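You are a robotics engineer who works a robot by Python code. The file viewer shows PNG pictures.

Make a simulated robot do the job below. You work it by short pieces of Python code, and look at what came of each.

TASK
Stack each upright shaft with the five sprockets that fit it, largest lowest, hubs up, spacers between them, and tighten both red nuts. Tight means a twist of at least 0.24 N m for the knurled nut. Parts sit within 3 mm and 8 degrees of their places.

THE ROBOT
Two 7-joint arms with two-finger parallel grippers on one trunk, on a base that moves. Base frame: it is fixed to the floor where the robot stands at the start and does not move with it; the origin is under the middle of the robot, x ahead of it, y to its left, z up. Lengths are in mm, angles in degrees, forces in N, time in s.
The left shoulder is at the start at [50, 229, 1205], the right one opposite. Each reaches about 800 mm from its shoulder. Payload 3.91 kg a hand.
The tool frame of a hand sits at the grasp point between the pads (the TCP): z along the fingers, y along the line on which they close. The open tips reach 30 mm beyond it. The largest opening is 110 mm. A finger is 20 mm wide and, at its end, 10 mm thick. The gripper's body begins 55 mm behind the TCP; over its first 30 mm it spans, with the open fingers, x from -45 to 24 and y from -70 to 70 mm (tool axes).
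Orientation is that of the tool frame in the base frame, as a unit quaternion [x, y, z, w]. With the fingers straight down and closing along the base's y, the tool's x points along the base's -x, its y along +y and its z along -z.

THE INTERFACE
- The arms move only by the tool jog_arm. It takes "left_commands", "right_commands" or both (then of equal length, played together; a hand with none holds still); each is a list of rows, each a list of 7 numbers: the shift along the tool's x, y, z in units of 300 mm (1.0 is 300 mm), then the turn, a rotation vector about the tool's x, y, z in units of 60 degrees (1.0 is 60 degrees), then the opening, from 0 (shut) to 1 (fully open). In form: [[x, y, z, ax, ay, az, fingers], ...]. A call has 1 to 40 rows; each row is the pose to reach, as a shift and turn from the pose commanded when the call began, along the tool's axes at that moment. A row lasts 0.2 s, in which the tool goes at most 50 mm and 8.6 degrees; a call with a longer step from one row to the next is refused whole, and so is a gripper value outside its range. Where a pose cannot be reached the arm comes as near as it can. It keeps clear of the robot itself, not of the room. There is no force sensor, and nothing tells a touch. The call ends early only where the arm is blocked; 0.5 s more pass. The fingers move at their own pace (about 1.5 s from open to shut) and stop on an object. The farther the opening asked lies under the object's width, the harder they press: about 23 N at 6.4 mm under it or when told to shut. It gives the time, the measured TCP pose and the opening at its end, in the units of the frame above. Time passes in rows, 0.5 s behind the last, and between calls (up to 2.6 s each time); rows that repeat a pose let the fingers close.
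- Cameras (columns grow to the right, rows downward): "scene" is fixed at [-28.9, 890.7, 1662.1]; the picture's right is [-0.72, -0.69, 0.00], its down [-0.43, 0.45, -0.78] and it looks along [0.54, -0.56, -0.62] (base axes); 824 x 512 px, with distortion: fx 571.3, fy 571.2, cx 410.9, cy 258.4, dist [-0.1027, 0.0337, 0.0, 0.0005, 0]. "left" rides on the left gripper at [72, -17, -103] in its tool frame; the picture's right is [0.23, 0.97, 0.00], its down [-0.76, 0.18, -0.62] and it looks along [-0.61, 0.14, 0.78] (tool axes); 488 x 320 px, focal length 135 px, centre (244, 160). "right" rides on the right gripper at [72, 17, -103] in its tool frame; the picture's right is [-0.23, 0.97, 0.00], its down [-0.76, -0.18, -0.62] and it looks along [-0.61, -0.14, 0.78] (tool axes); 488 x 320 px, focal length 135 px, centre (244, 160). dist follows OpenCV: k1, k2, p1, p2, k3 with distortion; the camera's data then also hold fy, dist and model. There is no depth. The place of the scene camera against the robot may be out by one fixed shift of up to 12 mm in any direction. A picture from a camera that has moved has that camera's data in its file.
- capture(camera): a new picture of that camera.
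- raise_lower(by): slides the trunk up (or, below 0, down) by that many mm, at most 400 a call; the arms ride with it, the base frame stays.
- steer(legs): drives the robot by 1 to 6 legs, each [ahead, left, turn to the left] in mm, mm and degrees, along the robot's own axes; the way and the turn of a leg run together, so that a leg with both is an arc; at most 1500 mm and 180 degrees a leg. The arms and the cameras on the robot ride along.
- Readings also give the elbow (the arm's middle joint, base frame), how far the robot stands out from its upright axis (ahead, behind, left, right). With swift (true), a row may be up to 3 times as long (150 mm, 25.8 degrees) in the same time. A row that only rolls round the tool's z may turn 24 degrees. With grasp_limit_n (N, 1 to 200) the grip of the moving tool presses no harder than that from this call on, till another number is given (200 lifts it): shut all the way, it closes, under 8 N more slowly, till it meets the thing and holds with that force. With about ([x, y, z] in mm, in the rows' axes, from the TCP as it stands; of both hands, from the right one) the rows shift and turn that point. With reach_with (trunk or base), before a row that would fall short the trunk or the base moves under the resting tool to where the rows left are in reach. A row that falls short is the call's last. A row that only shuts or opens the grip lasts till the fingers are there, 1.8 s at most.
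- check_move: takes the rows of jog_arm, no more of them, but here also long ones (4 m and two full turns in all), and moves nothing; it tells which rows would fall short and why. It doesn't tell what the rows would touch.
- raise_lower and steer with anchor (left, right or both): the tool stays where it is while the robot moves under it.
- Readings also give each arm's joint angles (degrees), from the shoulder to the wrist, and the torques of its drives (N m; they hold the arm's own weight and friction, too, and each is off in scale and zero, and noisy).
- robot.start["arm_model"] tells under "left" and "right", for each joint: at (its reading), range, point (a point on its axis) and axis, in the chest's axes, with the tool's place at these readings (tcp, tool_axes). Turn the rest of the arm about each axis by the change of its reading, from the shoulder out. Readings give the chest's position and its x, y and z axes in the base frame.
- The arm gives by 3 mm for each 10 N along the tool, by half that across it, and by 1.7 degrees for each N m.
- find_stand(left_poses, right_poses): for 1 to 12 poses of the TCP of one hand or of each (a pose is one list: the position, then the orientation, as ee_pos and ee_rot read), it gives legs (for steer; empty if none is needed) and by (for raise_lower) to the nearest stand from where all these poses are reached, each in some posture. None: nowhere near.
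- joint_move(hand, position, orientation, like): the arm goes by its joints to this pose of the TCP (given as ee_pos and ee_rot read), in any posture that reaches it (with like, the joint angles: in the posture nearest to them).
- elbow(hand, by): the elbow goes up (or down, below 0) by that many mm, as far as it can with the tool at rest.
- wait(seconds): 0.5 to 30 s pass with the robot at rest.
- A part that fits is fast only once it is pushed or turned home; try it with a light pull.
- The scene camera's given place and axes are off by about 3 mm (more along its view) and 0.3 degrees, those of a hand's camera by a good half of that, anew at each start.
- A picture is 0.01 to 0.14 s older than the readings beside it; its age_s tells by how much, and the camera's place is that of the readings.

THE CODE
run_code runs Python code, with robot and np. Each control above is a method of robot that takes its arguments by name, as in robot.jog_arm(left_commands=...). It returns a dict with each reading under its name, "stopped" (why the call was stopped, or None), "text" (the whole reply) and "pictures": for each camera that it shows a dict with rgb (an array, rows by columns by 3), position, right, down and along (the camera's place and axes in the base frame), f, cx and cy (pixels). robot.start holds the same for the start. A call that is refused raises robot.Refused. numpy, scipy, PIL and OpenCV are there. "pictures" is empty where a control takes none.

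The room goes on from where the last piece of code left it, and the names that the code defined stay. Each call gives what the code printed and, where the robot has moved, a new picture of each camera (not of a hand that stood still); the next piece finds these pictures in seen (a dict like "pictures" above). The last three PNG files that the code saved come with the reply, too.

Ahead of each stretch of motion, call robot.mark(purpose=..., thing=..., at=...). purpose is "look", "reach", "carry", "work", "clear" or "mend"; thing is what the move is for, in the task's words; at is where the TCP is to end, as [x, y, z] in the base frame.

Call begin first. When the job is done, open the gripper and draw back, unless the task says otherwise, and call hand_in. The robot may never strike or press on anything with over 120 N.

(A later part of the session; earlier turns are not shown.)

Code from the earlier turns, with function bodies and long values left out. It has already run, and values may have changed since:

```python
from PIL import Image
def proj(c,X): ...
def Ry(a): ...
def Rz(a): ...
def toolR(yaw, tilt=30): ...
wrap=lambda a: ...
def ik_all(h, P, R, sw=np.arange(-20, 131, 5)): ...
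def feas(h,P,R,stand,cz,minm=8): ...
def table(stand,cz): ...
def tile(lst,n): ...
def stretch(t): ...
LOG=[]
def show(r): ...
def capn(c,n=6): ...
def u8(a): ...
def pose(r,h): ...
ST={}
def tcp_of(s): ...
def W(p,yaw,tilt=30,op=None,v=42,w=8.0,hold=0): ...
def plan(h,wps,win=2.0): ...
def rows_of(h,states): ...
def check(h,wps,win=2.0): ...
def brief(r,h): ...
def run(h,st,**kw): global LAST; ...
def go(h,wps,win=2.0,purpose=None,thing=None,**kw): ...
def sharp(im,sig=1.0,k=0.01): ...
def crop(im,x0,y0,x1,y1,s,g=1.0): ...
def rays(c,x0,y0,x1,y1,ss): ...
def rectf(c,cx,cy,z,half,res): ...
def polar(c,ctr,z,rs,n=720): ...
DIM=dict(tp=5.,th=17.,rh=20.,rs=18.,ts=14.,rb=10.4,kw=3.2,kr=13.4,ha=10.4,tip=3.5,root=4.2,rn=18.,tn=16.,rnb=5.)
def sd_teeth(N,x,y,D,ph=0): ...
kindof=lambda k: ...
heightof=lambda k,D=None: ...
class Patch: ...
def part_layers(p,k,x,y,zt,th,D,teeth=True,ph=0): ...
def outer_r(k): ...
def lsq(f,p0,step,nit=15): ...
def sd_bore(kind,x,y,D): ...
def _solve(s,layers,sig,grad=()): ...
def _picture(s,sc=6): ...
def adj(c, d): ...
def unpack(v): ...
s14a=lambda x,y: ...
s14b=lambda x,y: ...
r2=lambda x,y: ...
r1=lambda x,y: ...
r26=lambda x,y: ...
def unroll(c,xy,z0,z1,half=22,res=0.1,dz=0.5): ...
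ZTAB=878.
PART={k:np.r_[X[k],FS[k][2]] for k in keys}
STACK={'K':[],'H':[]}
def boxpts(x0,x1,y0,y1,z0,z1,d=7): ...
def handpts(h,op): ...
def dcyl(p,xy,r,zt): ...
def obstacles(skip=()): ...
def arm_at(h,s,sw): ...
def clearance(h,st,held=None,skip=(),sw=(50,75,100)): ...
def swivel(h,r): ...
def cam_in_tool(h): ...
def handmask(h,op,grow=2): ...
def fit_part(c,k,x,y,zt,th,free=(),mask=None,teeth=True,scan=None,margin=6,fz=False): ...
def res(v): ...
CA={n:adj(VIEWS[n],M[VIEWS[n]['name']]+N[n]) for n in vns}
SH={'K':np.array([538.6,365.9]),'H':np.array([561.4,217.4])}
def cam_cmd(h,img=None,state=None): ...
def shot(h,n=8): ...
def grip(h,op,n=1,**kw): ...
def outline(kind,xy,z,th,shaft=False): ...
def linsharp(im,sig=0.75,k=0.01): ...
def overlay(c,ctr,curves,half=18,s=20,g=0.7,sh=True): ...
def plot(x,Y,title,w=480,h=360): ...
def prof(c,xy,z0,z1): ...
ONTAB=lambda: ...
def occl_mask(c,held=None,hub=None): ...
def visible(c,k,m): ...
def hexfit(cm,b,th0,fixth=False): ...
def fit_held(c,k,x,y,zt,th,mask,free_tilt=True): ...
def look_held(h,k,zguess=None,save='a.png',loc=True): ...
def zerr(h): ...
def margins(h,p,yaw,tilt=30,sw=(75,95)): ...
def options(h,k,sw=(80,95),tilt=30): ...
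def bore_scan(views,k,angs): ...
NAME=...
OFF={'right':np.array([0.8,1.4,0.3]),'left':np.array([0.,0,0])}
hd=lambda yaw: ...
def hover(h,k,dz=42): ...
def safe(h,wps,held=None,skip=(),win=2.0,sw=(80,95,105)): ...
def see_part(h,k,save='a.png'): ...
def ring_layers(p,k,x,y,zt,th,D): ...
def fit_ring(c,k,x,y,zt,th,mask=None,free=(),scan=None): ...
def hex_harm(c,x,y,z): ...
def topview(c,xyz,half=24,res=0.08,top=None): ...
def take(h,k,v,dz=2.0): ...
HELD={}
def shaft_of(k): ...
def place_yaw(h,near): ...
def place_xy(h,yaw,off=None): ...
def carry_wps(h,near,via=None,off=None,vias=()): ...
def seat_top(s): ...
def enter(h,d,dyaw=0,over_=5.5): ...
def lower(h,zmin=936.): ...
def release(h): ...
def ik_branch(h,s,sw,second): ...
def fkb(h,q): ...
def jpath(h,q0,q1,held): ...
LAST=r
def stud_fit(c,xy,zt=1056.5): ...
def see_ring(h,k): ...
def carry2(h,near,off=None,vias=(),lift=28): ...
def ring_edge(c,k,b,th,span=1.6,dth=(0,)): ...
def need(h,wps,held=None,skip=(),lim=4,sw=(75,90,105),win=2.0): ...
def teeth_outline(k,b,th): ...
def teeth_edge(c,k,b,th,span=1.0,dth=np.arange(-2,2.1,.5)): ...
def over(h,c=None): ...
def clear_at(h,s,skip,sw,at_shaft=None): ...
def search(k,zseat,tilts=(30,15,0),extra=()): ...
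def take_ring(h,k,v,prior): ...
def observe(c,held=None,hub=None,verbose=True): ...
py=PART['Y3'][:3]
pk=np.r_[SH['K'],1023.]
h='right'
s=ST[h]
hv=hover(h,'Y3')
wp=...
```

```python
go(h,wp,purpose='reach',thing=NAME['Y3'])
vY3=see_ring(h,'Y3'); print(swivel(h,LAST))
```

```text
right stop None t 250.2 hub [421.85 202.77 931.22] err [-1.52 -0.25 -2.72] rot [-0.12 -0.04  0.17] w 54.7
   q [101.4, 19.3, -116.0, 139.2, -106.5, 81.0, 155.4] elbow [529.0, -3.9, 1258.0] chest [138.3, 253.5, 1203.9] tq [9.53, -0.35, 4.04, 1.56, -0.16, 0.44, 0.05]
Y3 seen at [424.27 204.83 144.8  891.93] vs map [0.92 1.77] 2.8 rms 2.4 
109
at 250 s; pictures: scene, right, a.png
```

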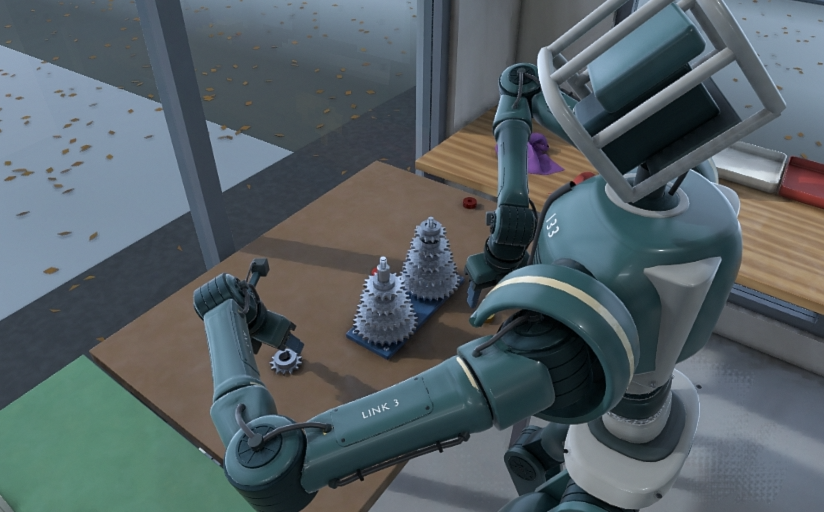

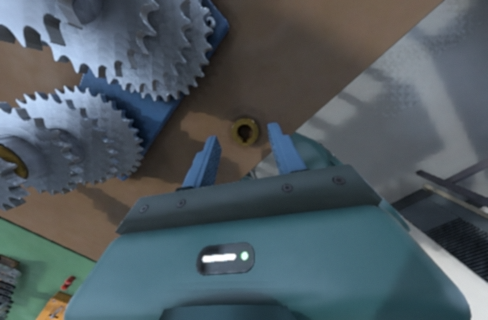

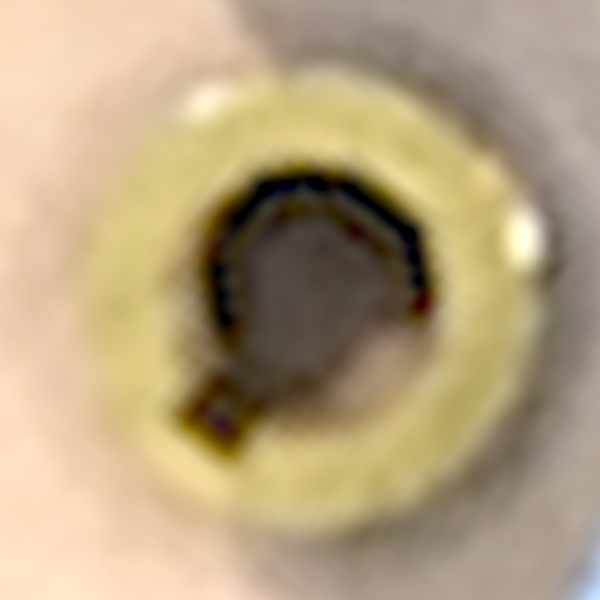

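```python
for hh,s,r in LOG:
    if s[2]<945 and hh=='right':
        P,R=pose(r,hh); print(hh,s.round(1),(P-tcp_of(s)[0]).round(1),r['chest position'])
```

```text
right [771.5 252.3 901.   31.   30.   58. ] [0.5 1.  0.5] [140.3, 253.8, 1204.3]
right [771.5 252.3 901.   31.   30.   30. ] [0.7 0.7 0.5] [140.3, 253.7, 1204.3]
right [546.8  76.6 933.9  88.   30.   54. ] [-1.8  1.5 -1.7] [139.4, 253.2, 1207.3]
right [547.6  76.5 893.9  88.   30.   54. ] [-2.  -1.1 -0.3] [139.4, 253.2, 1207.3]
right [547.6  76.5 893.9  88.   30.   26. ] [-2.  -1.1 -0.4] [139.4, 253.2, 1207.3]
right [563.3 214.6 936.   90.1  30.   26. ] [-1.4 -0.3 -1.8] [137.7, 253.9, 1207.5]
right [563.3 214.6 936.   90.1  30.   54. ] [-2.   0.5 -1.4] [137.9, 253.8, 1207.5]
right [820.4  82.8 940.1  78.   30.   58. ] [-1.4 -1.3  0.1] [139.4, 253.2, 1202.1]
right [821.6  82.2 900.1  78.   30.   58. ] [-0.3  0.4 -1.8] [139.4, 253.9, 1206.3]
right [821.6  82.2 900.1  78.   30.   30. ] [-0.4  0.5 -1.7] [139.4, 253.9, 1206.3]
right [793.9 -81.9 933.9  62.   30.   54. ] [-1.6 -0.6  0.8] [139.1, 253.7, 1203.3]
right [794.3 -81.4 893.9  62.   30.   54. ] [-1.   0.6 -0.7] [139.1, 253.7, 1203.3]
right [794.3 -81.4 893.9  62.   30.   26. ] [-1.1  0.5 -0.7] [139.1, 253.7, 1203.3]
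right [443.   91.  933.9 132.   30.   54. ] [-0.9  1.6 -2. ] [139.8, 253.4, 1203.7]
right [442.6  90.  893.9 132.   30.   54. ] [-1.9 -0.3 -1.7] [140.3, 254.1, 1205.1]
right [442.6  90.  893.9 132.   30.   26. ] [-1.7 -0.3 -1.7] [140.3, 254.1, 1205.1]
right [645.5  97.7 940.1 108.   30.   58. ] [-0.6 -1.8 -0.7] [139.2, 253.2, 1207.1]
right [646.2  98.1 900.1 108.   30.   58. ] [-0.1 -0.6 -0. ] [139.3, 254.1, 1208.5]
right [646.2  98.1 900.1 108.   30.   30. ] [-0.1 -0.6 -0.1] [139.3, 254.1, 1208.5]
right [518.4 -49.3 940.1 160.   30.   58. ] [-0.6 -0.9  0.7] [138.9, 253.7, 1202.2]
right [518.9 -49.3 900.1 160.   30.   58. ] [ 0.3 -1.  -1. ] [139.7, 253.4, 1207.6]
right [518.9 -49.3 900.1 160.   30.   30. ] [ 0.5 -0.9 -0.8] [139.7, 253.4, 1207.5]
right [883.1 -44.8 933.9 -48.   30.   54. ] [-1.1  1.1 -0.4] [140.1, 252.0, 1206.8]
right [884.  -43.9 893.9 -48.   30.   54. ] [ 0.6 -0.5 -0.3] [139.2, 253.7, 1206.4]
right [884.  -43.9 893.9 -48.   30.   26. ] [ 0.6 -0.5 -0.2] [139.2, 253.6, 1206.4]
right [683.2  -7.4 940.1 112.   30.   58. ] [-2.8  1.2 -1.6] [138.4, 254.1, 1207.2]
right [684.8  -8.1 900.1 112.   30.   58. ] [-1.  -0.2 -0.1] [138.4, 254.1, 1207.2]
right [684.8  -8.1 900.1 112.   30.   30. ] [-1.  -0.2 -0.1] [138.4, 254.1, 1207.2]
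right [423.3 203.1 933.9 -25.   15.   54. ] [-1.5 -0.3 -2.7] [138.3, 253.5, 1203.9]
at 250 s; pictures: none, as the robot has not moved
```

```python
PART['Y3'][2]+=1.0
v=vY3.copy(); v[3]+=1.5
take_ring('right','Y3',v,143.0); print(HELD)
```

```text
right stop None t 251.6 hub [422.61 206.1  892.51] err [-1.53  1.96 -1.22] rot [-0.12  0.09  0.41] w 54.7
   q [96.4, 17.3, -121.3, 136.0, -114.0, 79.2, 157.0] elbow [537.2, 9.8, 1224.1] chest [138.3, 253.6, 1203.8] tq [10.31, 0.27, 4.26, 2.23, -0.02, 0.41, 0.02]
right stop None t 252.3 hub [422.7  206.07 892.61] err [-1.43  1.96 -1.12] rot [-0.07  0.07 -0.06] w 34.9
   q [96.4, 17.3, -121.2, 136.0, -113.9, 79.3, 157.2] elbow [537.2, 9.8, 1224.1] chest [138.3, 253.5, 1203.8] tq [10.26, 0.03, 4.06, 2.17, -0.04, 0.37, 0.01]
in hand [424.61 204.92 147.81 892.93] offset fwd,left [0.09 0.9 ] rms 2.8 
edge fit [424.21 204.52 143.08]
angles 143.0 145.08215914030072 147.8062321066764 143.08215914030072 -> 144.08215914030072
{'right': {'k': 'Y3', 'off': array([-0.01,  0.6 , -0.8 ]), 'ang': np.float64(169.08215914030072)}}
at 252 s; pictures: scene, right, a.png, b.png
```

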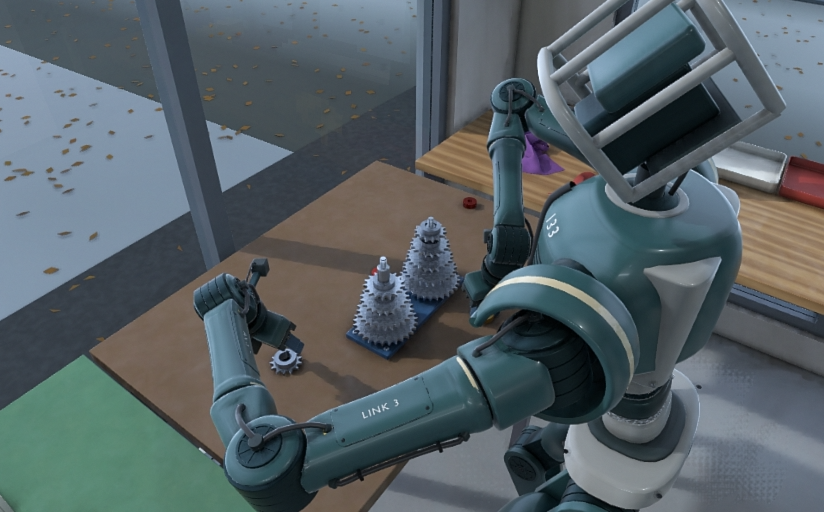

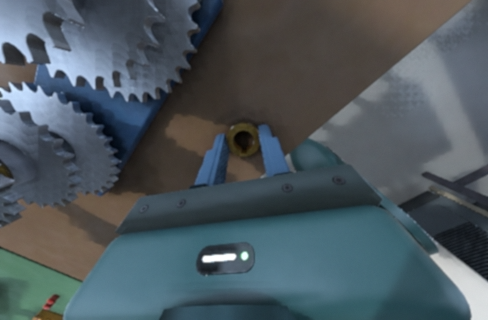

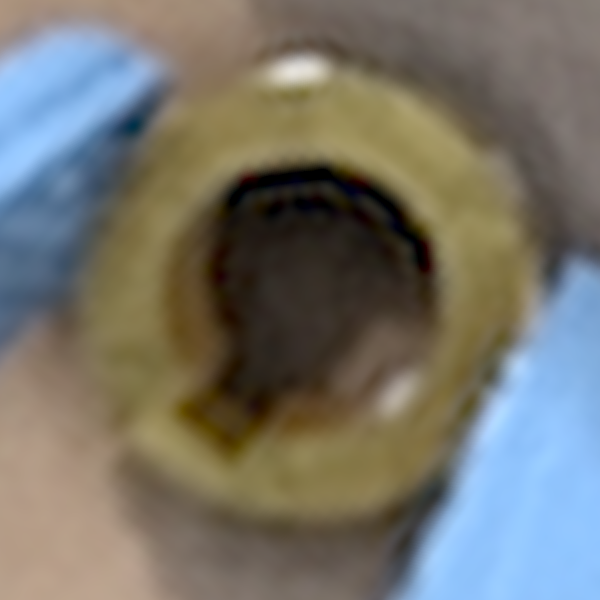

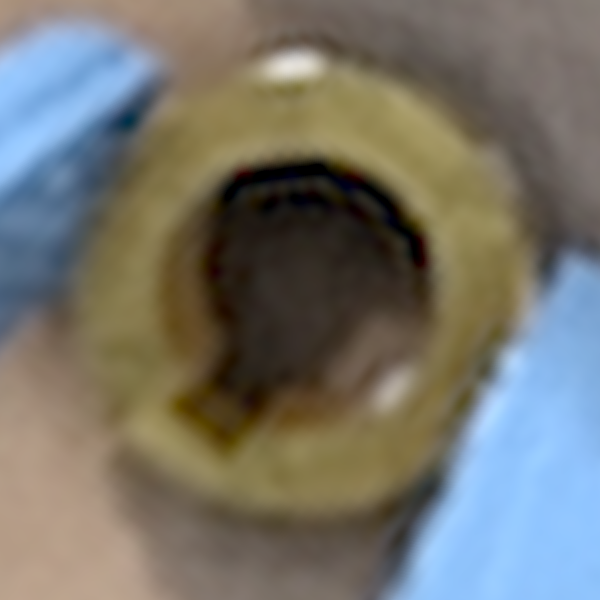

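```python
h='right'
wp=carry2(h,110,off=[0.5,1.6,0],vias=[(428,222,1000,0.2),(465,300,None,0.65)])
print([ (w['p'].round(1).tolist(),round(w['yaw'],1)) for w in wp])
need(h,wp[:-1],'Y3',sw=(100,115))
go(h,wp,purpose='carry',thing=NAME['Y3'])
over(h)
```

```text
[([424.2, 204.1, 921.7], np.float64(-25.0)), ([428.0, 222.0, 1000.0], np.float64(2.0)), ([465.0, 300.0, 1085.8], np.float64(62.9)), ([538.8, 363.6, 1085.8], np.float64(110.2)), ([538.8, 363.6, 1056.8], np.float64(110.2))]
21 rows; near: {('fing', 'studK'): (20, 18), ('part', 'studK'): (17, 19)} every row is in reach
right stop None t 257.4 hub [ 538.51  363.64 1056.03] err [-0.24 -0.01 -0.78] rot [ 0.08  0.1  -0.25] w 34.9
   q [99.3, 17.2, -91.1, 96.7, -75.4, 76.6, -21.7] elbow [532.8, 13.4, 1254.3] chest [138.1, 253.1, 1205.3] tq [12.99, 0.37, 6.47, -0.06, 0.06, -0.29, -0.01]
in-hand change [0.  0.4] 0.0
located by [] map-cmd [-0.27  1.17 -0.11]
shaft - bore: by map [0.98 0.35] by stud [-0.13  1.68] score 0.72 dz 0.1 angle 279.3 off [-0.01  0.6  -0.8 ]
at 257 s; pictures: scene, right, a.png
```

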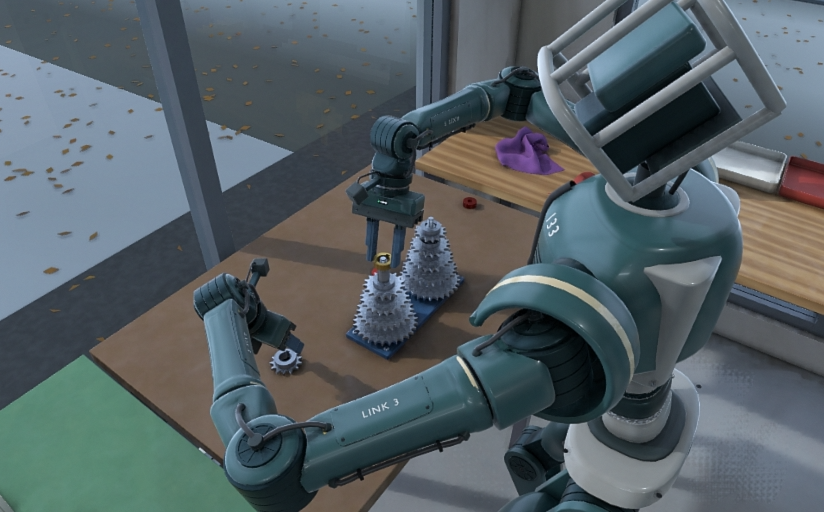

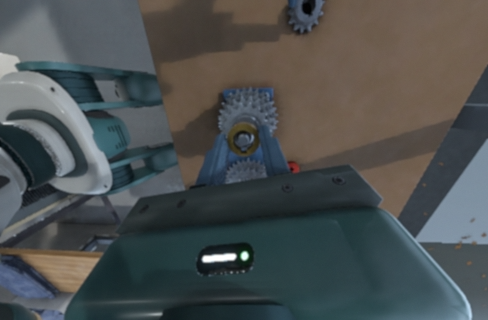

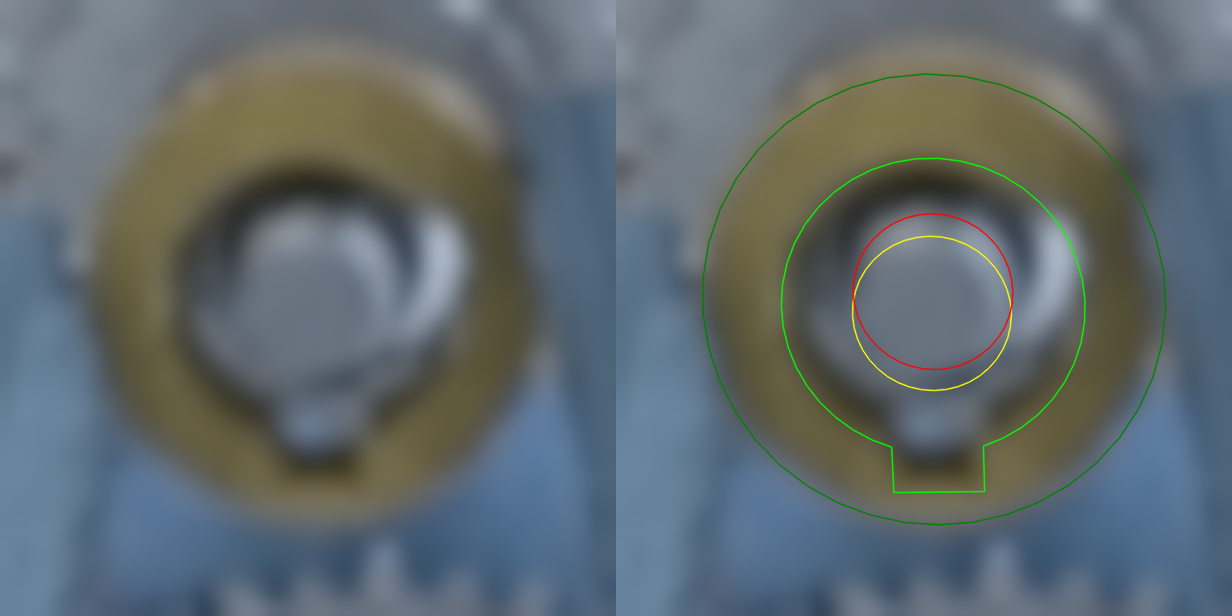

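```python
if enter('right',[0.2,0.5]):
    lower('right'); print(zerr('right')); release('right')
print(ST['right'], STACK)
```

```text
right stop None t 258.6 hub [ 539.15  364.65 1039.84] err [ 0.26  0.49 -0.98] rot [0.18 0.13 0.26] w 34.9
   q [97.8, 17.1, -92.2, 97.0, -77.0, 75.2, -22.0] elbow [532.8, 12.1, 1245.6] chest [138.2, 253.1, 1205.3] tq [13.05, -0.45, 6.66, -0.21, 0.21, -0.17, -0.03]
right stop None t 259.9 hub [ 538.92  364.21 1024.12] err [-0.04  0.09  1.12] rot [ 0.03 -0.05  0.15] w 34.9
   q [96.5, 17.1, -94.0, 97.3, -78.6, 73.1, -22.0] elbow [533.2, 13.8, 1241.1] chest [139.0, 252.8, 1207.0] tq [13.01, -0.25, 5.99, 0.44, 0.19, -0.04, 0.03]
1.1155576479295632
right stop None t 260.4 hub [ 539.42  364.91 1022.02] err [ 0.46  0.79 -0.98] rot [ 0.03 -0.05  0.15] w 53.7
   q [96.4, 17.1, -94.1, 97.4, -78.7, 73.0, -21.9] elbow [533.2, 13.8, 1241.1] chest [139.1, 252.9, 1206.9] tq [12.73, 0.09, 6.5, -0.07, 0.17, -0.15, -0.02]
[ 538.96  364.11 1023.    110.22   15.     54.  ] {'K': ['K1', 'Y2', 'K2', 'Y1', 'K3', 'Y4', 'K4', 'Y3'], 'H': ['H1', 'B2', 'H2', 'B1', 'H3', 'B4', 'H4', 'B3', 'H5']}
at 260 s; pictures: scene, right
```

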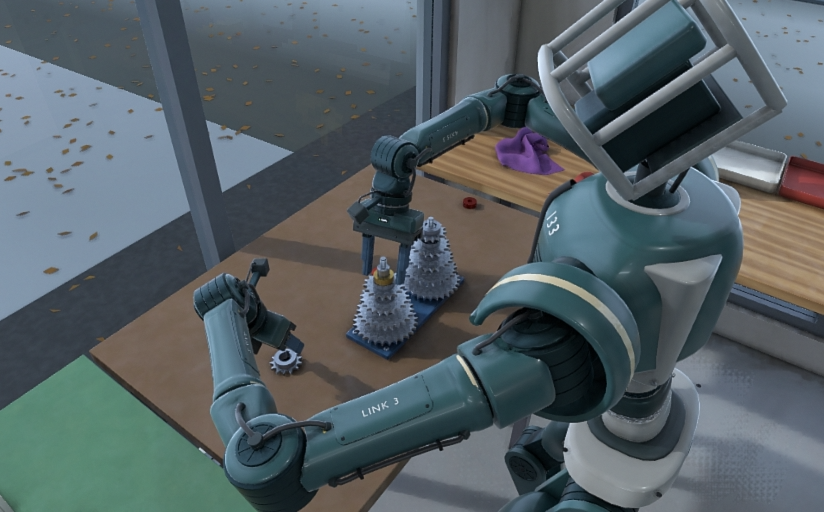

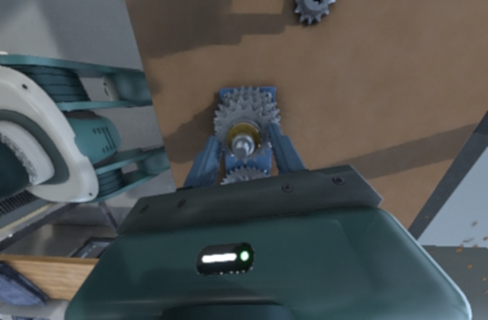

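```python
print(swivel('right',LAST),swivel('left',LAST), ST)
for h,p,nm,sw in (('right',[699.6,-83.5,894],'N2',(95,110)),('right',np.r_[SH['H'],1065],'H',(95,110)),('left',[659.5,263,894],'N1',(65,80,95)),('left',np.r_[SH['K'],1065],'K',(65,80,95))):
    for yaw in (-180,-120,-60,0,60,120):
        a=arm_at(h,np.r_[p,yaw,0,50],sw)
        print(h,nm,yaw,[(round(x[0]),np.round(x[2]).astype(int).tolist()) for x in a][:2], round(clear_at(h,np.r_[p,yaw,0,50],('N1','N2'),sw,nm if nm in 'HK' else None)))
print(robot.start['arm_model']['left'])
```

```text
97 83 {'left': array([608.11, 549.28, 940.42, -72.  ,  30.  ,  58.  ]), 'right': array([ 538.96,  364.11, 1023.  ,  110.22,   15.  ,   54.  ])}
right N2 -180 [(19, [78, 61, -90, 78, -94, 78, -153]), (18, [96, 59, -118, 78, -82, 68, -154])] 203
right N2 -120 [(25, [78, 61, -90, 78, -94, 78, 147]), (26, [96, 59, -118, 78, -82, 68, 146])] 194
right N2 -60 [(37, [78, 61, -90, 78, -94, 78, 87]), (29, [96, 59, -118, 78, -82, 68, 86])] 230
right N2 0 [(37, [78, 61, -90, 78, -94, 78, 27]), (29, [96, 59, -118, 78, -82, 68, 26])] 195
right N2 60 [(37, [78, 61, -90, 78, -94, 78, -33]), (29, [96, 59, -118, 78, -82, 68, -34])] 207
right N2 120 [(37, [78, 61, -90, 78, -94, 78, -93]), (29, [96, 59, -118, 78, -82, 68, -94])] 194
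right H -180 [(23, [103, 34, -92, 108, -78, 92, -96]), (35, [117, 32, -108, 108, -70, 80, -100])] 110
right H -120 [(16, [103, 34, -92, 108, -78, 92, -156]), (12, [117, 32, -108, 108, -70, 80, -160])] 109
right H -60 [(23, [103, 34, -92, 108, -78, 92, 144]), (32, [117, 32, -108, 108, -70, 80, 140])] 122
right H 0 [(23, [103, 34, -92, 108, -78, 92, 84]), (35, [117, 32, -108, 108, -70, 80, 80])] 110
right H 60 [(23, [103, 34, -92, 108, -78, 92, 24]), (35, [117, 32, -108, 108, -70, 80, 20])] 123
right H 120 [(23, [103, 34, -92, 108, -78, 92, -36]), (35, [117, 32, -108, 108, -70, 80, -40])] 133
left N1 -180 [(15, [70, -8, -74, 52, -117, 92, -132]), (16, [76, -7, -87, 52, -103, 85, -130])] -17
left N1 -120 [(15, [70, -8, -74, 52, -117, 92, -72]), (16, [76, -7, -87, 52, -103, 85, -70])] -7
left N1 -60 [(15, [70, -8, -74, 52, -117, 92, -12]), (16, [76, -7, -87, 52, -103, 85, -10])] -7
left N1 0 [(15, [70, -8, -74, 52, -117, 92, 48]), (16, [76, -7, -87, 52, -103, 85, 50])] -7
left N1 60 [(15, [70, -8, -74, 52, -117, 92, 108]), (16, [76, -7, -87, 52, -103, 85, 110])] -7
left N1 120 [(4, [70, -8, -74, 52, -117, 92, 168]), (2, [76, -7, -87, 52, -103, 85, 170])] -7
left K -180 [(-1, [77, 18, -62, 102, -98, 116, -110]), (11, [89, 22, -75, 102, -88, 104, -109])] 110
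left K -120 [(-1, [77, 18, -62, 102, -98, 116, -50]), (11, [89, 22, -75, 102, -88, 104, -49])] 123
left K -60 [(-1, [77, 18, -62, 102, -98, 116, 10]), (11, [89, 22, -75, 102, -88, 104, 11])] 137
left K 0 [(-1, [77, 18, -62, 102, -98, 116, 70]), (11, [89, 22, -75, 102, -88, 104, 71])] 110
left K 60 [(-1, [77, 18, -62, 102, -98, 116, 130]), (11, [89, 22, -75, 102, -88, 104, 131])] 109
left K 120 [(-1, [77, 18, -62, 102, -98, 116, -170]), (3, [89, 22, -75, 102, -88, 104, -169])] 122
{'at': [20.74, 124.24, 40.55, 130.86, -21.58, 103.81, -122.6], 'range': [[-66.0, 170.0], [-23.0, 147.0], [-147.0, 147.0], [2.0, 144.0], [-164.0, 164.0], [-115.0, 115.0], [-172.0, 172.0]], 'point': [[50.0, 164.6, 0.0], [50.0, 229.0, 0.0], [31.5, 305.9, 48.9], [-1.4, 478.0, 178.6], [52.7, 407.2, 219.6], [159.6, 240.4, 268.4], [159.6, 240.4, 213.4]], 'axis': [[0.0, -1.0, 0.0], [0.9352, 0.0, 0.3542], [0.1993, -0.8267, -0.5262], [0.8305, 0.4275, -0.3571], [-0.5238, 0.8175, -0.2393], [0.842, 0.5395, 0.0], [-0.0003, 0.0005, 1.0]], 'slides': [False, False, False, False, False, False, False], 'tcp': [159.6, 240.3, 78.4], 'tool_axes': [[-1.0, -0.0008, -0.0003], [-0.0008, 1.0, -0.0005], [0.0003, -0.0005, -1.0]]}
at 260 s; pictures: none, as the robot has not moved
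```

```python
p=[659.5,263,894]
for h,sws in (('right',(90,100,110,120)),('left',(65,80,95,110))):
    for sw in sws:
        a=arm_at(h,np.r_[p,0,0,50],(sw,))
        print(h,sw,'vertical',[(round(x[0]),np.round(x[2]).astype(int).tolist(),x[3].round(),x[4].round()) for x in a],[round(clear_at(h,np.r_[p,y,0,50],('N1','N2'),(sw,))) for y in range(-180,180,30)])
for h,sw in (('right',(95,110)),('left',(75,90))):
  for tilt in (10,20,30):
    print(h,tilt,[(y,round(margins(h,p,y,tilt,sw)),round(clear_at(h,np.r_[p,y,tilt,50],('N1','N2'),sw))) for y in range(-180,180,30)])
```

```text
right 90 vertical [(34, [80, 20, -94, 78, -97, 81, 68], array([ 529.,   -4., 1154.]), array([ 659.,  263., 1105.]))] [13, -17, -2, -5, -3, -15, 5, 14, -1, -12, -3, -1]
right 100 vertical [(40, [87, 19, -104, 78, -90, 75, 68], array([ 534.,    1., 1183.]), array([ 659.,  263., 1105.]))] [13, -17, -2, -5, -3, -15, 5, 14, -1, -12, -3, -1]
right 110 vertical [(33, [93, 17, -114, 78, -82, 68, 68], array([ 535.,   11., 1212.]), array([ 659.,  263., 1105.]))] [13, -17, -2, -5, -3, -15, 5, 14, -1, -12, -3, -1]
right 120 vertical [(24, [99, 14, -123, 78, -74, 62, 66], array([ 534.,   25., 1240.]), array([ 659.,  263., 1105.]))] [13, -17, -2, -5, -3, -15, 5, 14, -1, -12, -3, -1]
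left 65 vertical [(15, [70, -8, -74, 52, -117, 92, 48], array([ 444.,  473., 1105.]), array([ 659.,  263., 1105.]))] [-17, -13, -7, -7, -7, -15, -7, -7, -7, -12, -7, -7]
left 80 vertical [(16, [76, -7, -87, 52, -103, 85, 50], array([ 453.,  479., 1134.]), array([ 659.,  263., 1105.]))] [-17, -13, 9, -5, -3, -15, 5, 9, -1, -12, -3, -1]
left 95 vertical [(16, [83, -7, -100, 52, -90, 79, 51], array([ 458.,  478., 1164.]), array([ 659.,  263., 1105.]))] [-17, -13, 16, -5, -3, -15, 5, 14, -1, -12, -3, -1]
left 110 vertical [(14, [89, -9, -112, 52, -77, 72, 50], array([ 460.,  470., 1193.]), array([ 659.,  263., 1105.]))] [-17, -13, 16, -5, -3, -15, 5, 14, -1, -12, -3, -1]
right 10 [(-180, 32, 23), (-150, 21, 5), (-120, -4, 3), (-90, 13, 2), (-60, 30, -5), (-30, 33, -22), (0, 32, -10), (30, 32, -1), (60, 32, -15), (90, 33, -12), (120, 33, -3), (150, 34, 7)]
right 20 [(-180, 25, 38), (-150, 13, 29), (-120, -7, 20), (-90, 13, 9), (-60, 23, -6), (-30, 31, -22), (0, 31, -27), (30, 31, -18), (60, 31, -30), (90, 32, -16), (120, 33, -2), (150, 34, 20)]
right 30 [(-180, 14, 40), (-150, -2, 11), (-120, 2, 11), (-90, 11, 2), (-60, 17, -6), (-30, 25, -28), (0, 30, -36), (30, 29, -35), (60, 29, -39), (90, 31, -19), (120, 33, 1), (150, 30, 33)]
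left 10 [(-180, 7, -1), (-150, 12, 7), (-120, 18, 9), (-90, 22, 2), (-60, 24, -5), (-30, 24, -22), (0, 21, -10), (30, 17, -3), (60, 13, -15), (90, 8, -12), (120, 5, -3), (150, 0, 7)]
left 20 [(-180, -99, -99), (-150, -99, -99), (-120, 19, 17), (-90, 28, 9), (-60, 31, -6), (-30, 30, -22), (0, 25, -27), (30, 17, -18), (60, 9, -30), (90, -1, -16), (120, -99, -99), (150, -99, -99)]
left 30 [(-180, -99, -99), (-150, -99, -99), (-120, 19, 23), (-90, 32, 2), (-60, 37, -8), (-30, 34, -33), (0, 24, -36), (30, 16, -35), (60, 5, -39), (90, -99, -99), (120, -99, -99), (150, -99, -99)]
at 260 s; pictures: none, as the robot has not moved
```

```python
h='right'; s=ST[h]
PART['N2'][2]=894.; PART['N1'][2]=894.
hv=hover(h,'N2',dz=38)
wp=[W(s[:3]+[0,0,48],s[3],15,v=25),W([572,290,1100],122,11),W([622,150,1095],140,6),W([695,-70,985],166,0),W(hv,170,0,v=28)]
need(h,wp,skip=('N2','Y3'),sw=(90,105))
go(h,wp,purpose='reach',thing=NAME['N2'])
c=shot(h,12); m=handmask(h,c['op']); x,y,z=PART['N2'][:3]-OFF[h]
v,rms,p=fit_ring(c,'N2',x,y,z,0,m); print(v,rms,v[:2]-[x,y])
v2,rms,p=fit_ring(c,'N2',v[0],v[1],z,0,m,free=('rn','rnb','tn')); print(v2,rms)
Image.fromarray(overlay(c,[v[0],v[1],z],[(outline(17,v[:2],z,0),(255,255,0)),(outline(6.1,v[:2],z,0),(0,255,0))],half=24,s=12,sh=False,g=0.7)).save('a.png')
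```

```text
18 rows; near: {('fing', 'studK'): (21, 2)} every row is in reach
right stop None t 264.5 hub [698.26 -85.4  932.1 ] err [-0.46 -0.48  0.4 ] rot [ 0.01  0.11 -0.21] w 53.7
   q [86.9, 62.7, -97.1, 80.1, -89.6, 80.3, -143.0] elbow [425.8, -201.3, 1194.5] chest [138.9, 253.6, 1205.6] tq [12.0, 0.71, 6.04, 0.97, -0.01, 0.13, 0.05]
[701.  -88.5   0.  893.7] 3.1229233756056125 [ 2.24 -3.58]
[701.21 -88.64   0.   893.7   17.34   6.28  16.39] 2.532117494798138
at 264 s; pictures: scene, right, a.png
```

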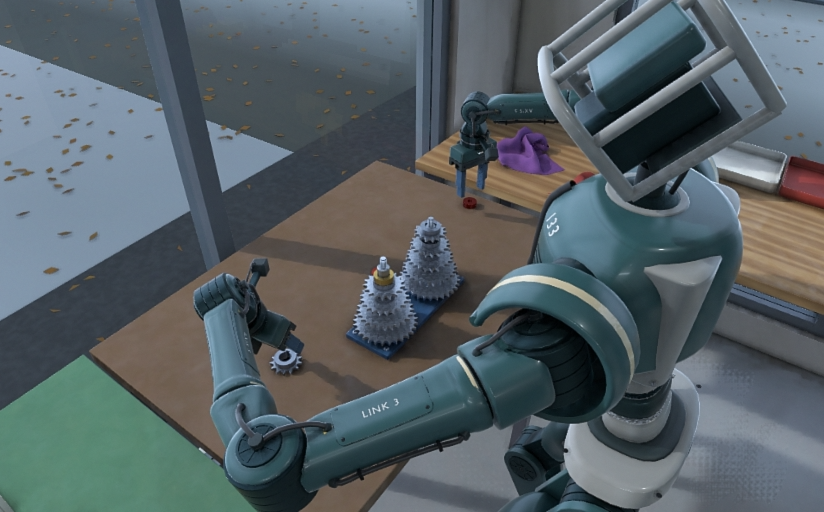

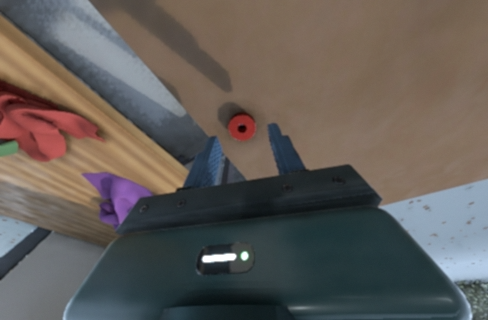

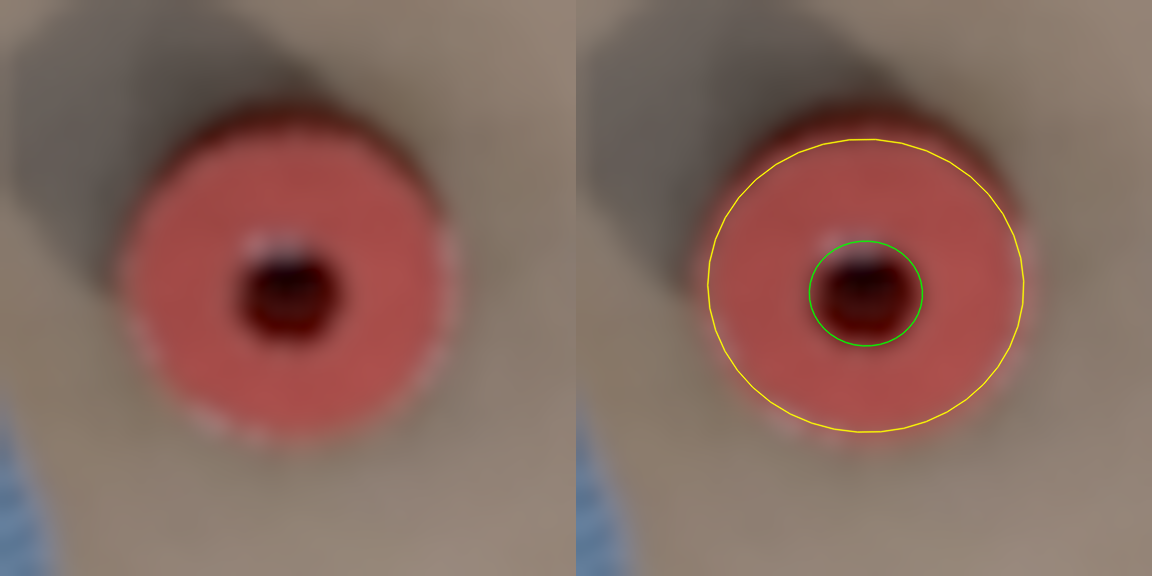

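```python
cN2=c
sc=dict(CA['S0']); sc['rgb']=capn('scene',16)['rgb']
for zt in (893,894,895,896,897,898):
    DIM['tn']=zt-ZTAB
    a,ra,_=fit_ring(sc,'N2',702.7-(zt-894)*.94,-87.7+(zt-894)*1.27,zt,0,None,free=('rn',))
    b,rb,_=fit_ring(cN2,'N2',701,-88.5,zt-0.3,0,m,free=('rn','rnb'))
    print(zt,'scene',a,round(ra,2),'hand+OFF',b[:2]+OFF['right'][:2],b[4:],round(rb,2))
DIM['tn']=13.5
uv=proj(sc,[702,-87,890])[0].astype(int)
Image.fromarray(sc['rgb'][uv[1]-16:uv[1]+16,uv[0]-16:uv[0]+16].astype(np.uint8)).resize((640,640),Image.BICUBIC).save('b.png')
vK5=see_part('left','K5')
```

```text
893 scene [703.52 -89.24  -0.   893.    17.66] 3.31 hand+OFF [702.43 -87.42] [17.46  6.33] 2.64
894 scene [702.89 -88.31  -0.   894.    17.37] 3.74 hand+OFF [702.   -87.23] [17.34  6.28] 2.62
895 scene [702.08 -87.38   0.   895.    17.15] 4.37 hand+OFF [701.59 -87.04] [17.25  6.24] 2.62
896 scene [701.28 -86.31   0.   896.    17.01] 4.85 hand+OFF [701.16 -86.85] [17.14  6.19] 2.62
897 scene [700.74 -85.22  -0.   897.    16.96] 5.45 hand+OFF [700.73 -86.65] [17.01  6.15] 2.64
898 scene [700.62 -84.33  -0.   898.    16.38] 5.8 hand+OFF [700.32 -86.46] [16.92  6.11] 2.7
K5 seen at [608.5  549.95 -57.99 898.42] vs map [0.4  0.67] 0.4 rms 6.0
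at 264 s; pictures: b.png, a.png
```

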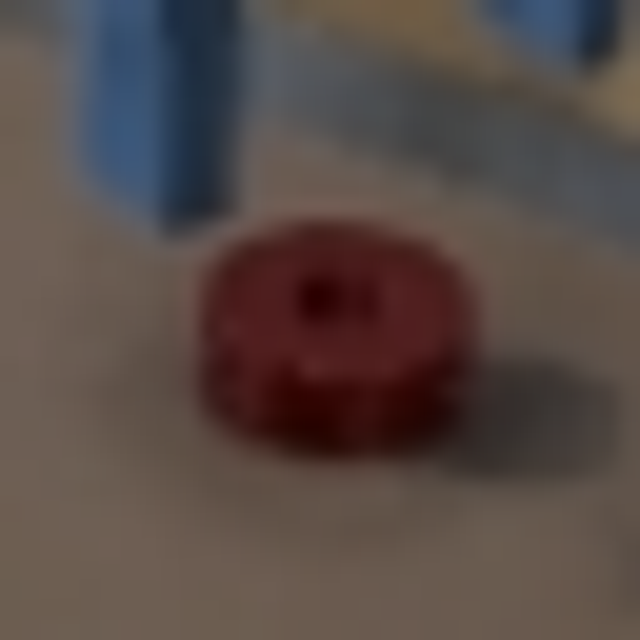

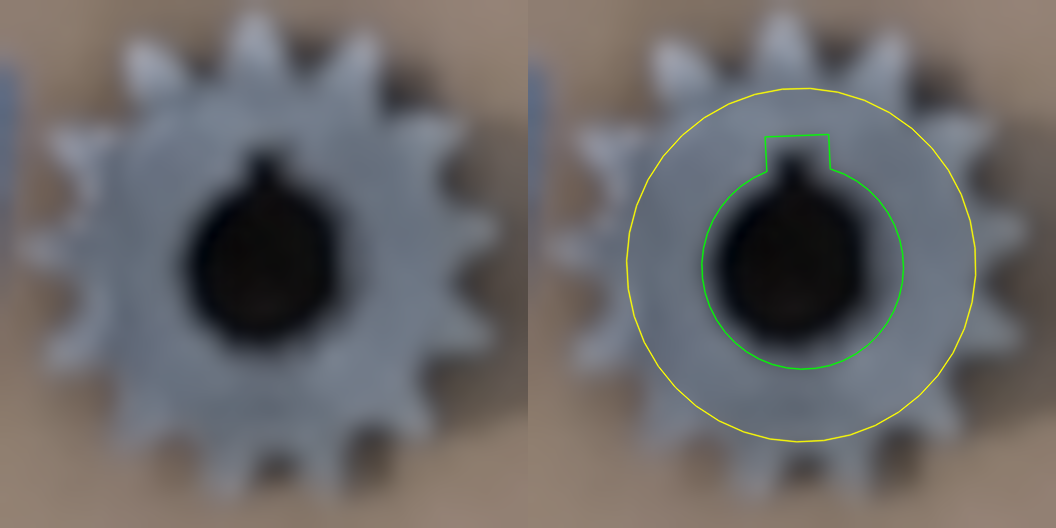

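```python
v=vK5.copy(); v[:2]+=0.8*hd(-72+90)[:2]
c,w=take('left','K5',v)
h='left'; k='K5'; st=ST[h]; b=st[:3]+Rz(st[3])@HELD[h]['off']; th=st[3]+HELD[h]['ang']
te=teeth_edge(c,k,b,th); print('teeth edge',te,'vs',b,th)
Image.fromarray(overlay(c,b,[(teeth_outline(k,np.r_[te[:2],b[2]],te[2]),(0,255,0)),(outline('key',te[:2],b[2],te[2]),(255,255,0))],half=int(outer_r(k)),s=int(360/outer_r(k)),sh=False,g=0.8)).save('b.png')
print(HELD)
```

```text
left stop None t 265.7 hub [609.61 551.43 899.54] err [ 0.47  1.15 -0.81] rot [ 0.39  0.07 -0.07] w 57.2
   q [64.3, 52.5, -74.8, 86.2, -80.6, 65.1, -55.9] elbow [294.7, 748.2, 1121.6] chest [139.0, 253.6, 1205.6] tq [12.28, 2.65, 6.36, 1.61, 0.23, -0.37, 0.02]
left stop None t 266.5 hub [609.41 550.76 900.46] err [ 0.17  0.65 -0.01] rot [-0.15 -0.3  -0.16] w 39.3
   q [64.1, 52.8, -74.6, 86.4, -80.3, 64.8, -56.2] elbow [295.4, 749.0, 1118.7] chest [139.0, 253.5, 1205.6] tq [12.2, 3.06, 6.24, 1.33, 0.2, -0.26, 0.01]
in hand [608.68 549.75 -57.46 898.42] offset fwd,left [ 0.24 -0.59] rms 5.3 
teeth edge [608.93 550.   -58.46] vs [608.68 549.75 898.42] -57.46003648333841
{'left': {'k': 'K5', 'off': array([ 0.24, -0.59, -2.  ]), 'ang': np.float64(14.539963516661587)}}
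at 267 s; pictures: scene, left, a.png, b.png
```

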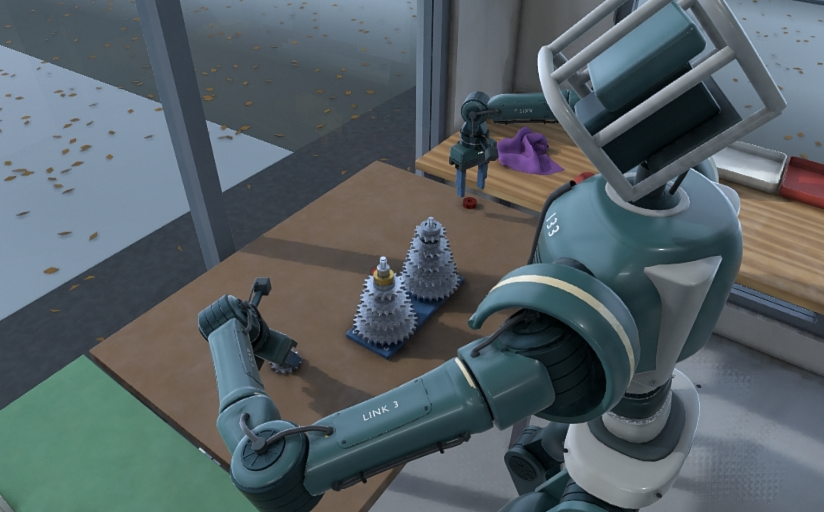

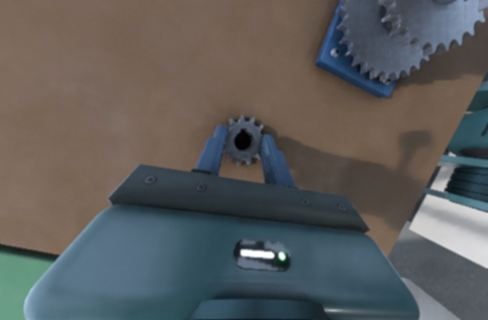

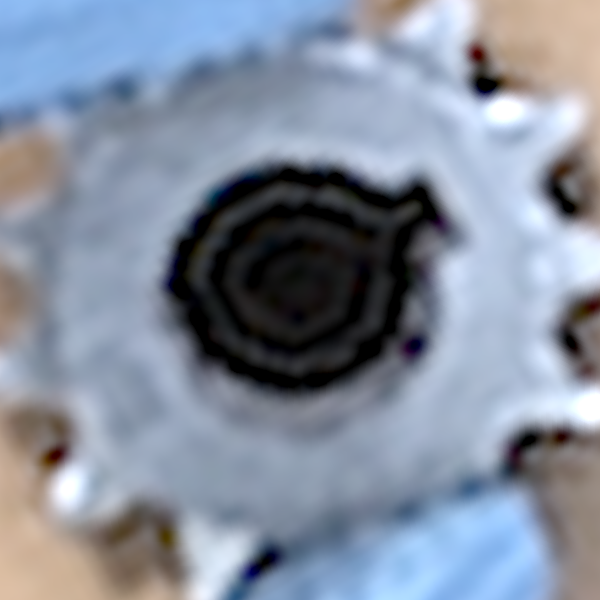

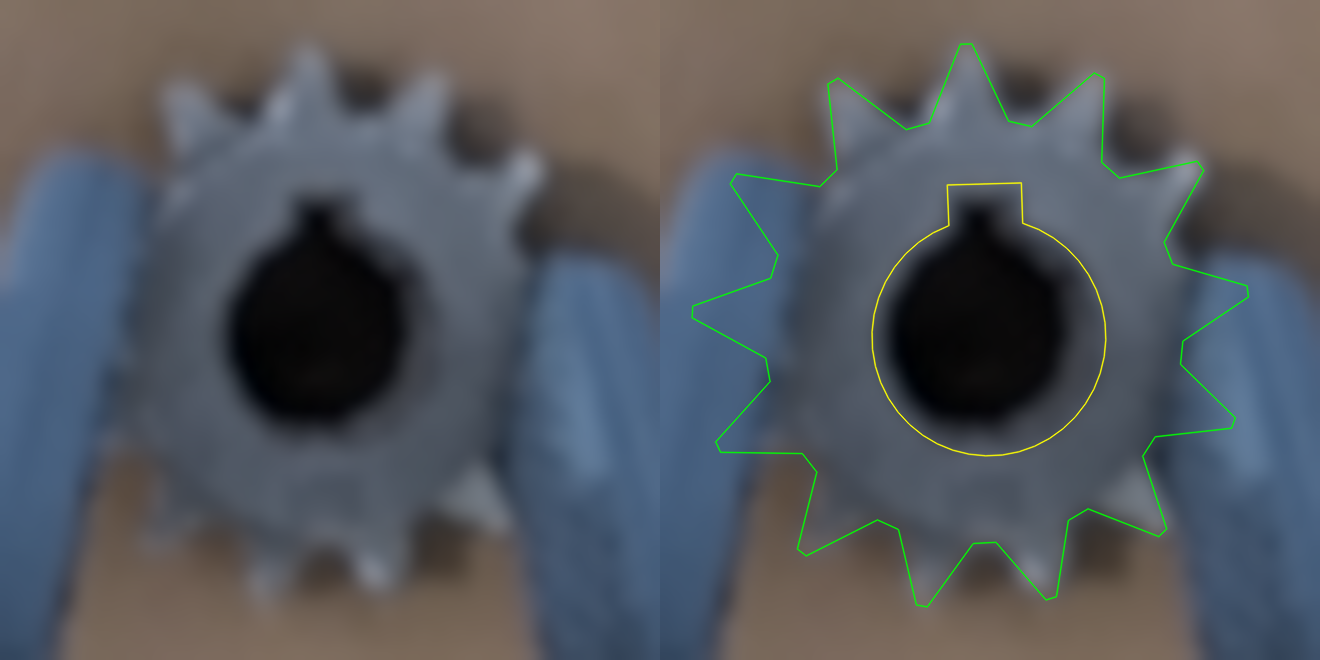

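```python
h='left'; HELD[h]['ang']=13.9; HELD[h]['off']=np.array([0.2,-0.4,-2.])
wp=carry2(h,-94,off=[0.3,1.5,0],vias=[(580,470,None,0.6)])
print([ (w['p'].round(1).tolist(),round(w['yaw'],1)) for w in wp])
need(h,wp[:-1],'K5',sw=(72,88))
go(h,wp,purpose='carry',thing=NAME['K5'])
over(h)
```

```text
[([609.2, 550.2, 928.4], np.float64(-72.0)), ([580.0, 470.0, 1093.3], np.float64(-85.6)), ([538.8, 363.7, 1093.3], -94.6), ([538.8, 363.7, 1064.3], -94.6)]
11 rows; near: {('part', 'studK'): (18, 9)} every row is in reach
left stop None t 269.4 hub [ 538.68  364.63 1063.52] err [-0.16  0.97 -0.79] rot [-0.02 -0.06  0.  ] w 39.2
   q [81.3, 38.3, -71.9, 106.4, -75.3, 79.7, -36.8] elbow [372.7, 705.7, 1175.7] chest [138.6, 252.6, 1206.8] tq [12.93, 0.82, 6.88, 0.64, 0.28, -0.6, -0.02]
in-hand change [-0.5 -1. ] 0.0
located by ['N1'] map-cmd [-1.76  1.71  0.58]
shaft - bore: by map [1.88 0.37] by stud [0.64 1.21] score 0.99 dz -0.5 angle -80.7 off [ 0.2 -0.4 -2. ]
at 269 s; pictures: scene, left, a.png, b.png
```

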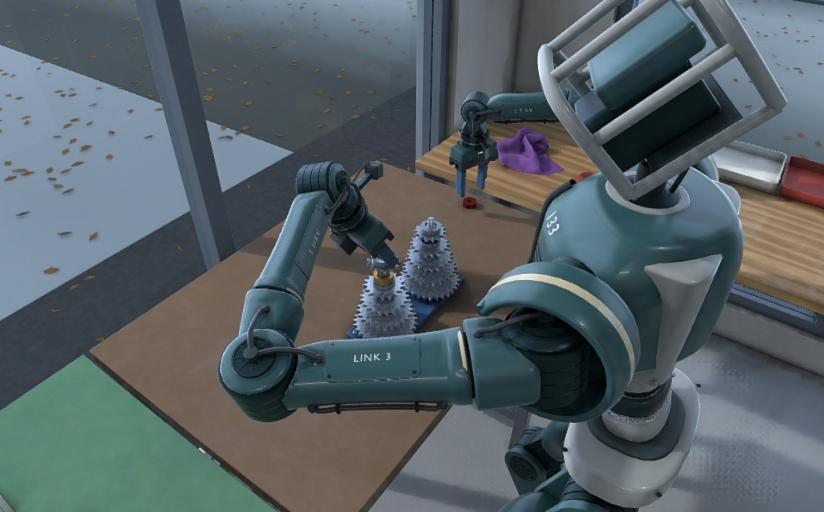

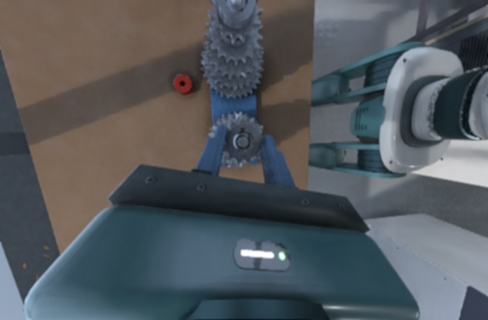

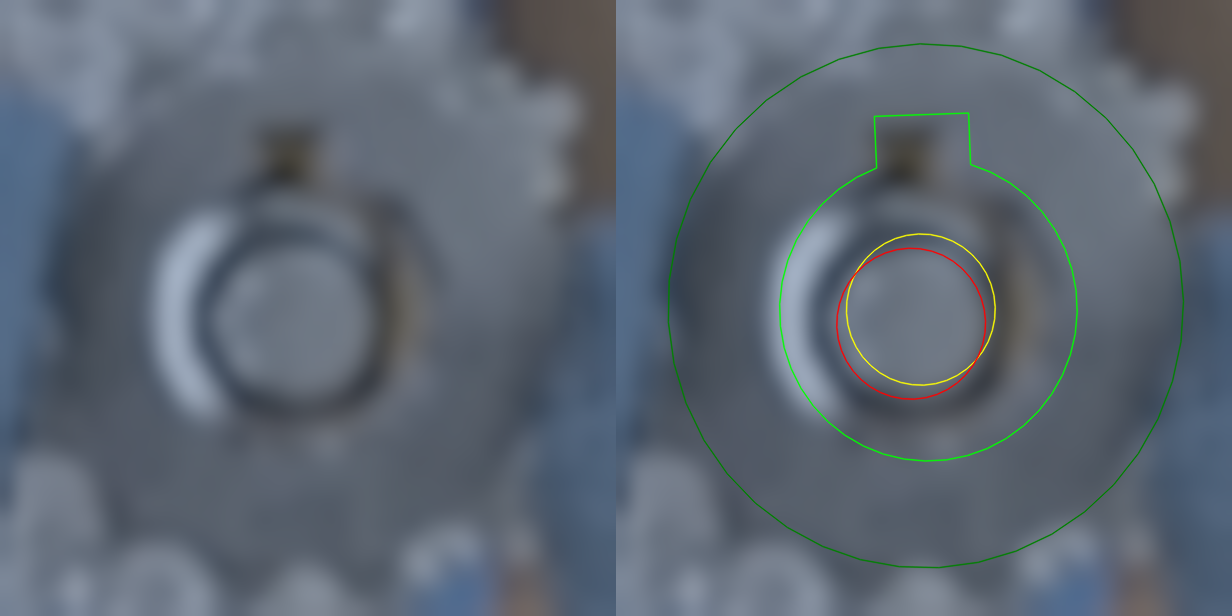

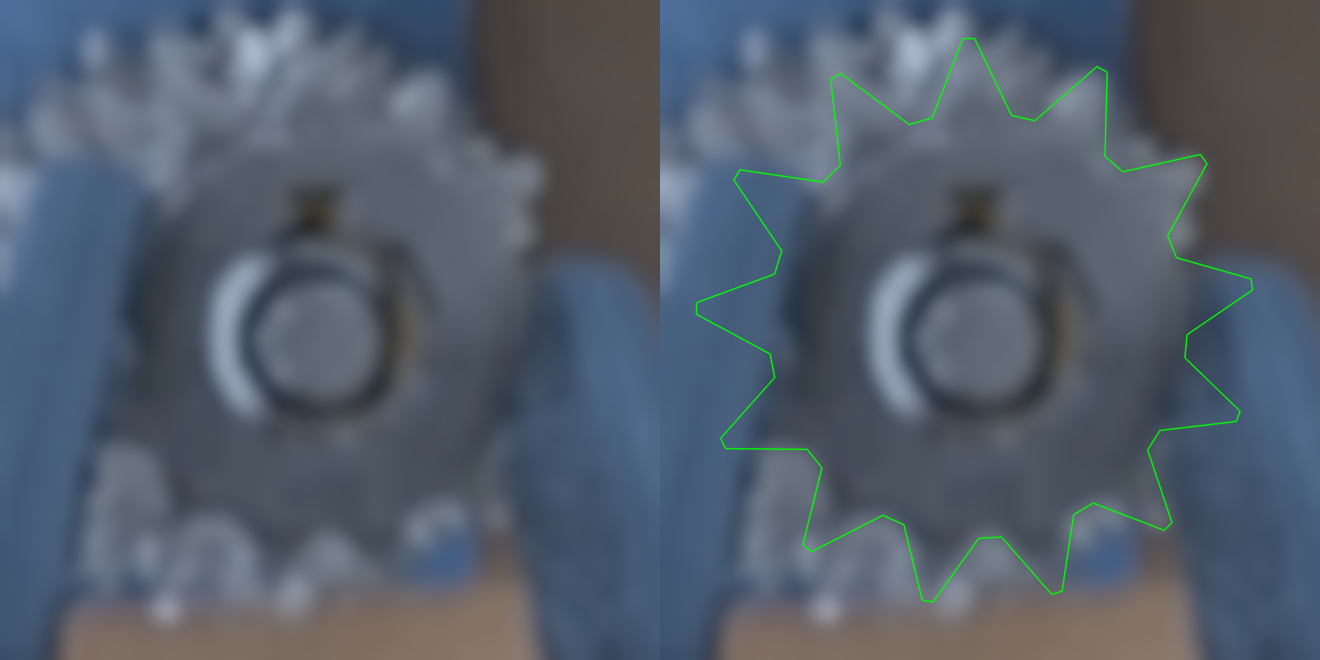

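```python
if enter('left',[0.5,0.7]):
    lower('left'); print(zerr('left'))
    if zerr('left')<2.8: release('left')
print(ST['left'], STACK)
```

```text
left stop None t 270.7 hub [ 540.05  365.17 1048.49] err [0.64 0.77 0.21] rot [ 0.13 -0.18  0.2 ] w 39.2
   q [79.7, 38.5, -72.8, 106.4, -76.7, 78.6, -37.6] elbow [368.9, 702.3, 1168.8] chest [138.3, 252.8, 1206.8] tq [12.54, -0.3, 6.74, -0.09, 0.07, -0.84, -0.07]
left stop None t 271.5 hub [ 538.44  365.08 1042.88] err [-0.96  0.67  0.41] rot [ 0.15 -0.2   0.12] w 39.2
   q [79.1, 38.5, -73.1, 106.5, -77.3, 78.2, -37.8] elbow [369.5, 702.2, 1163.4] chest [138.4, 252.8, 1206.8] tq [12.56, 0.32, 7.05, 0.38, 0.1, -1.06, -0.06]
0.4134665205267538
left stop None t 272.1 hub [ 539.44  364.58 1042.58] err [0.04 0.17 0.11] rot [ 0.15 -0.2   0.12] w 56.1
   q [79.1, 38.4, -73.1, 106.3, -77.3, 78.1, -37.9] elbow [369.2, 702.3, 1163.4] chest [138.6, 252.6, 1206.8] tq [12.61, 0.61, 6.44, 0.91, 0.23, -0.45, 0.02]
[ 539.31  364.37 1042.5   -94.6    30.     56.  ] {'K': ['K1', 'Y2', 'K2', 'Y1', 'K3', 'Y4', 'K4', 'Y3', 'K5'], 'H': ['H1', 'B2', 'H2', 'B1', 'H3', 'B4', 'H4', 'B3', 'H5']}
at 272 s; pictures: scene, left
```

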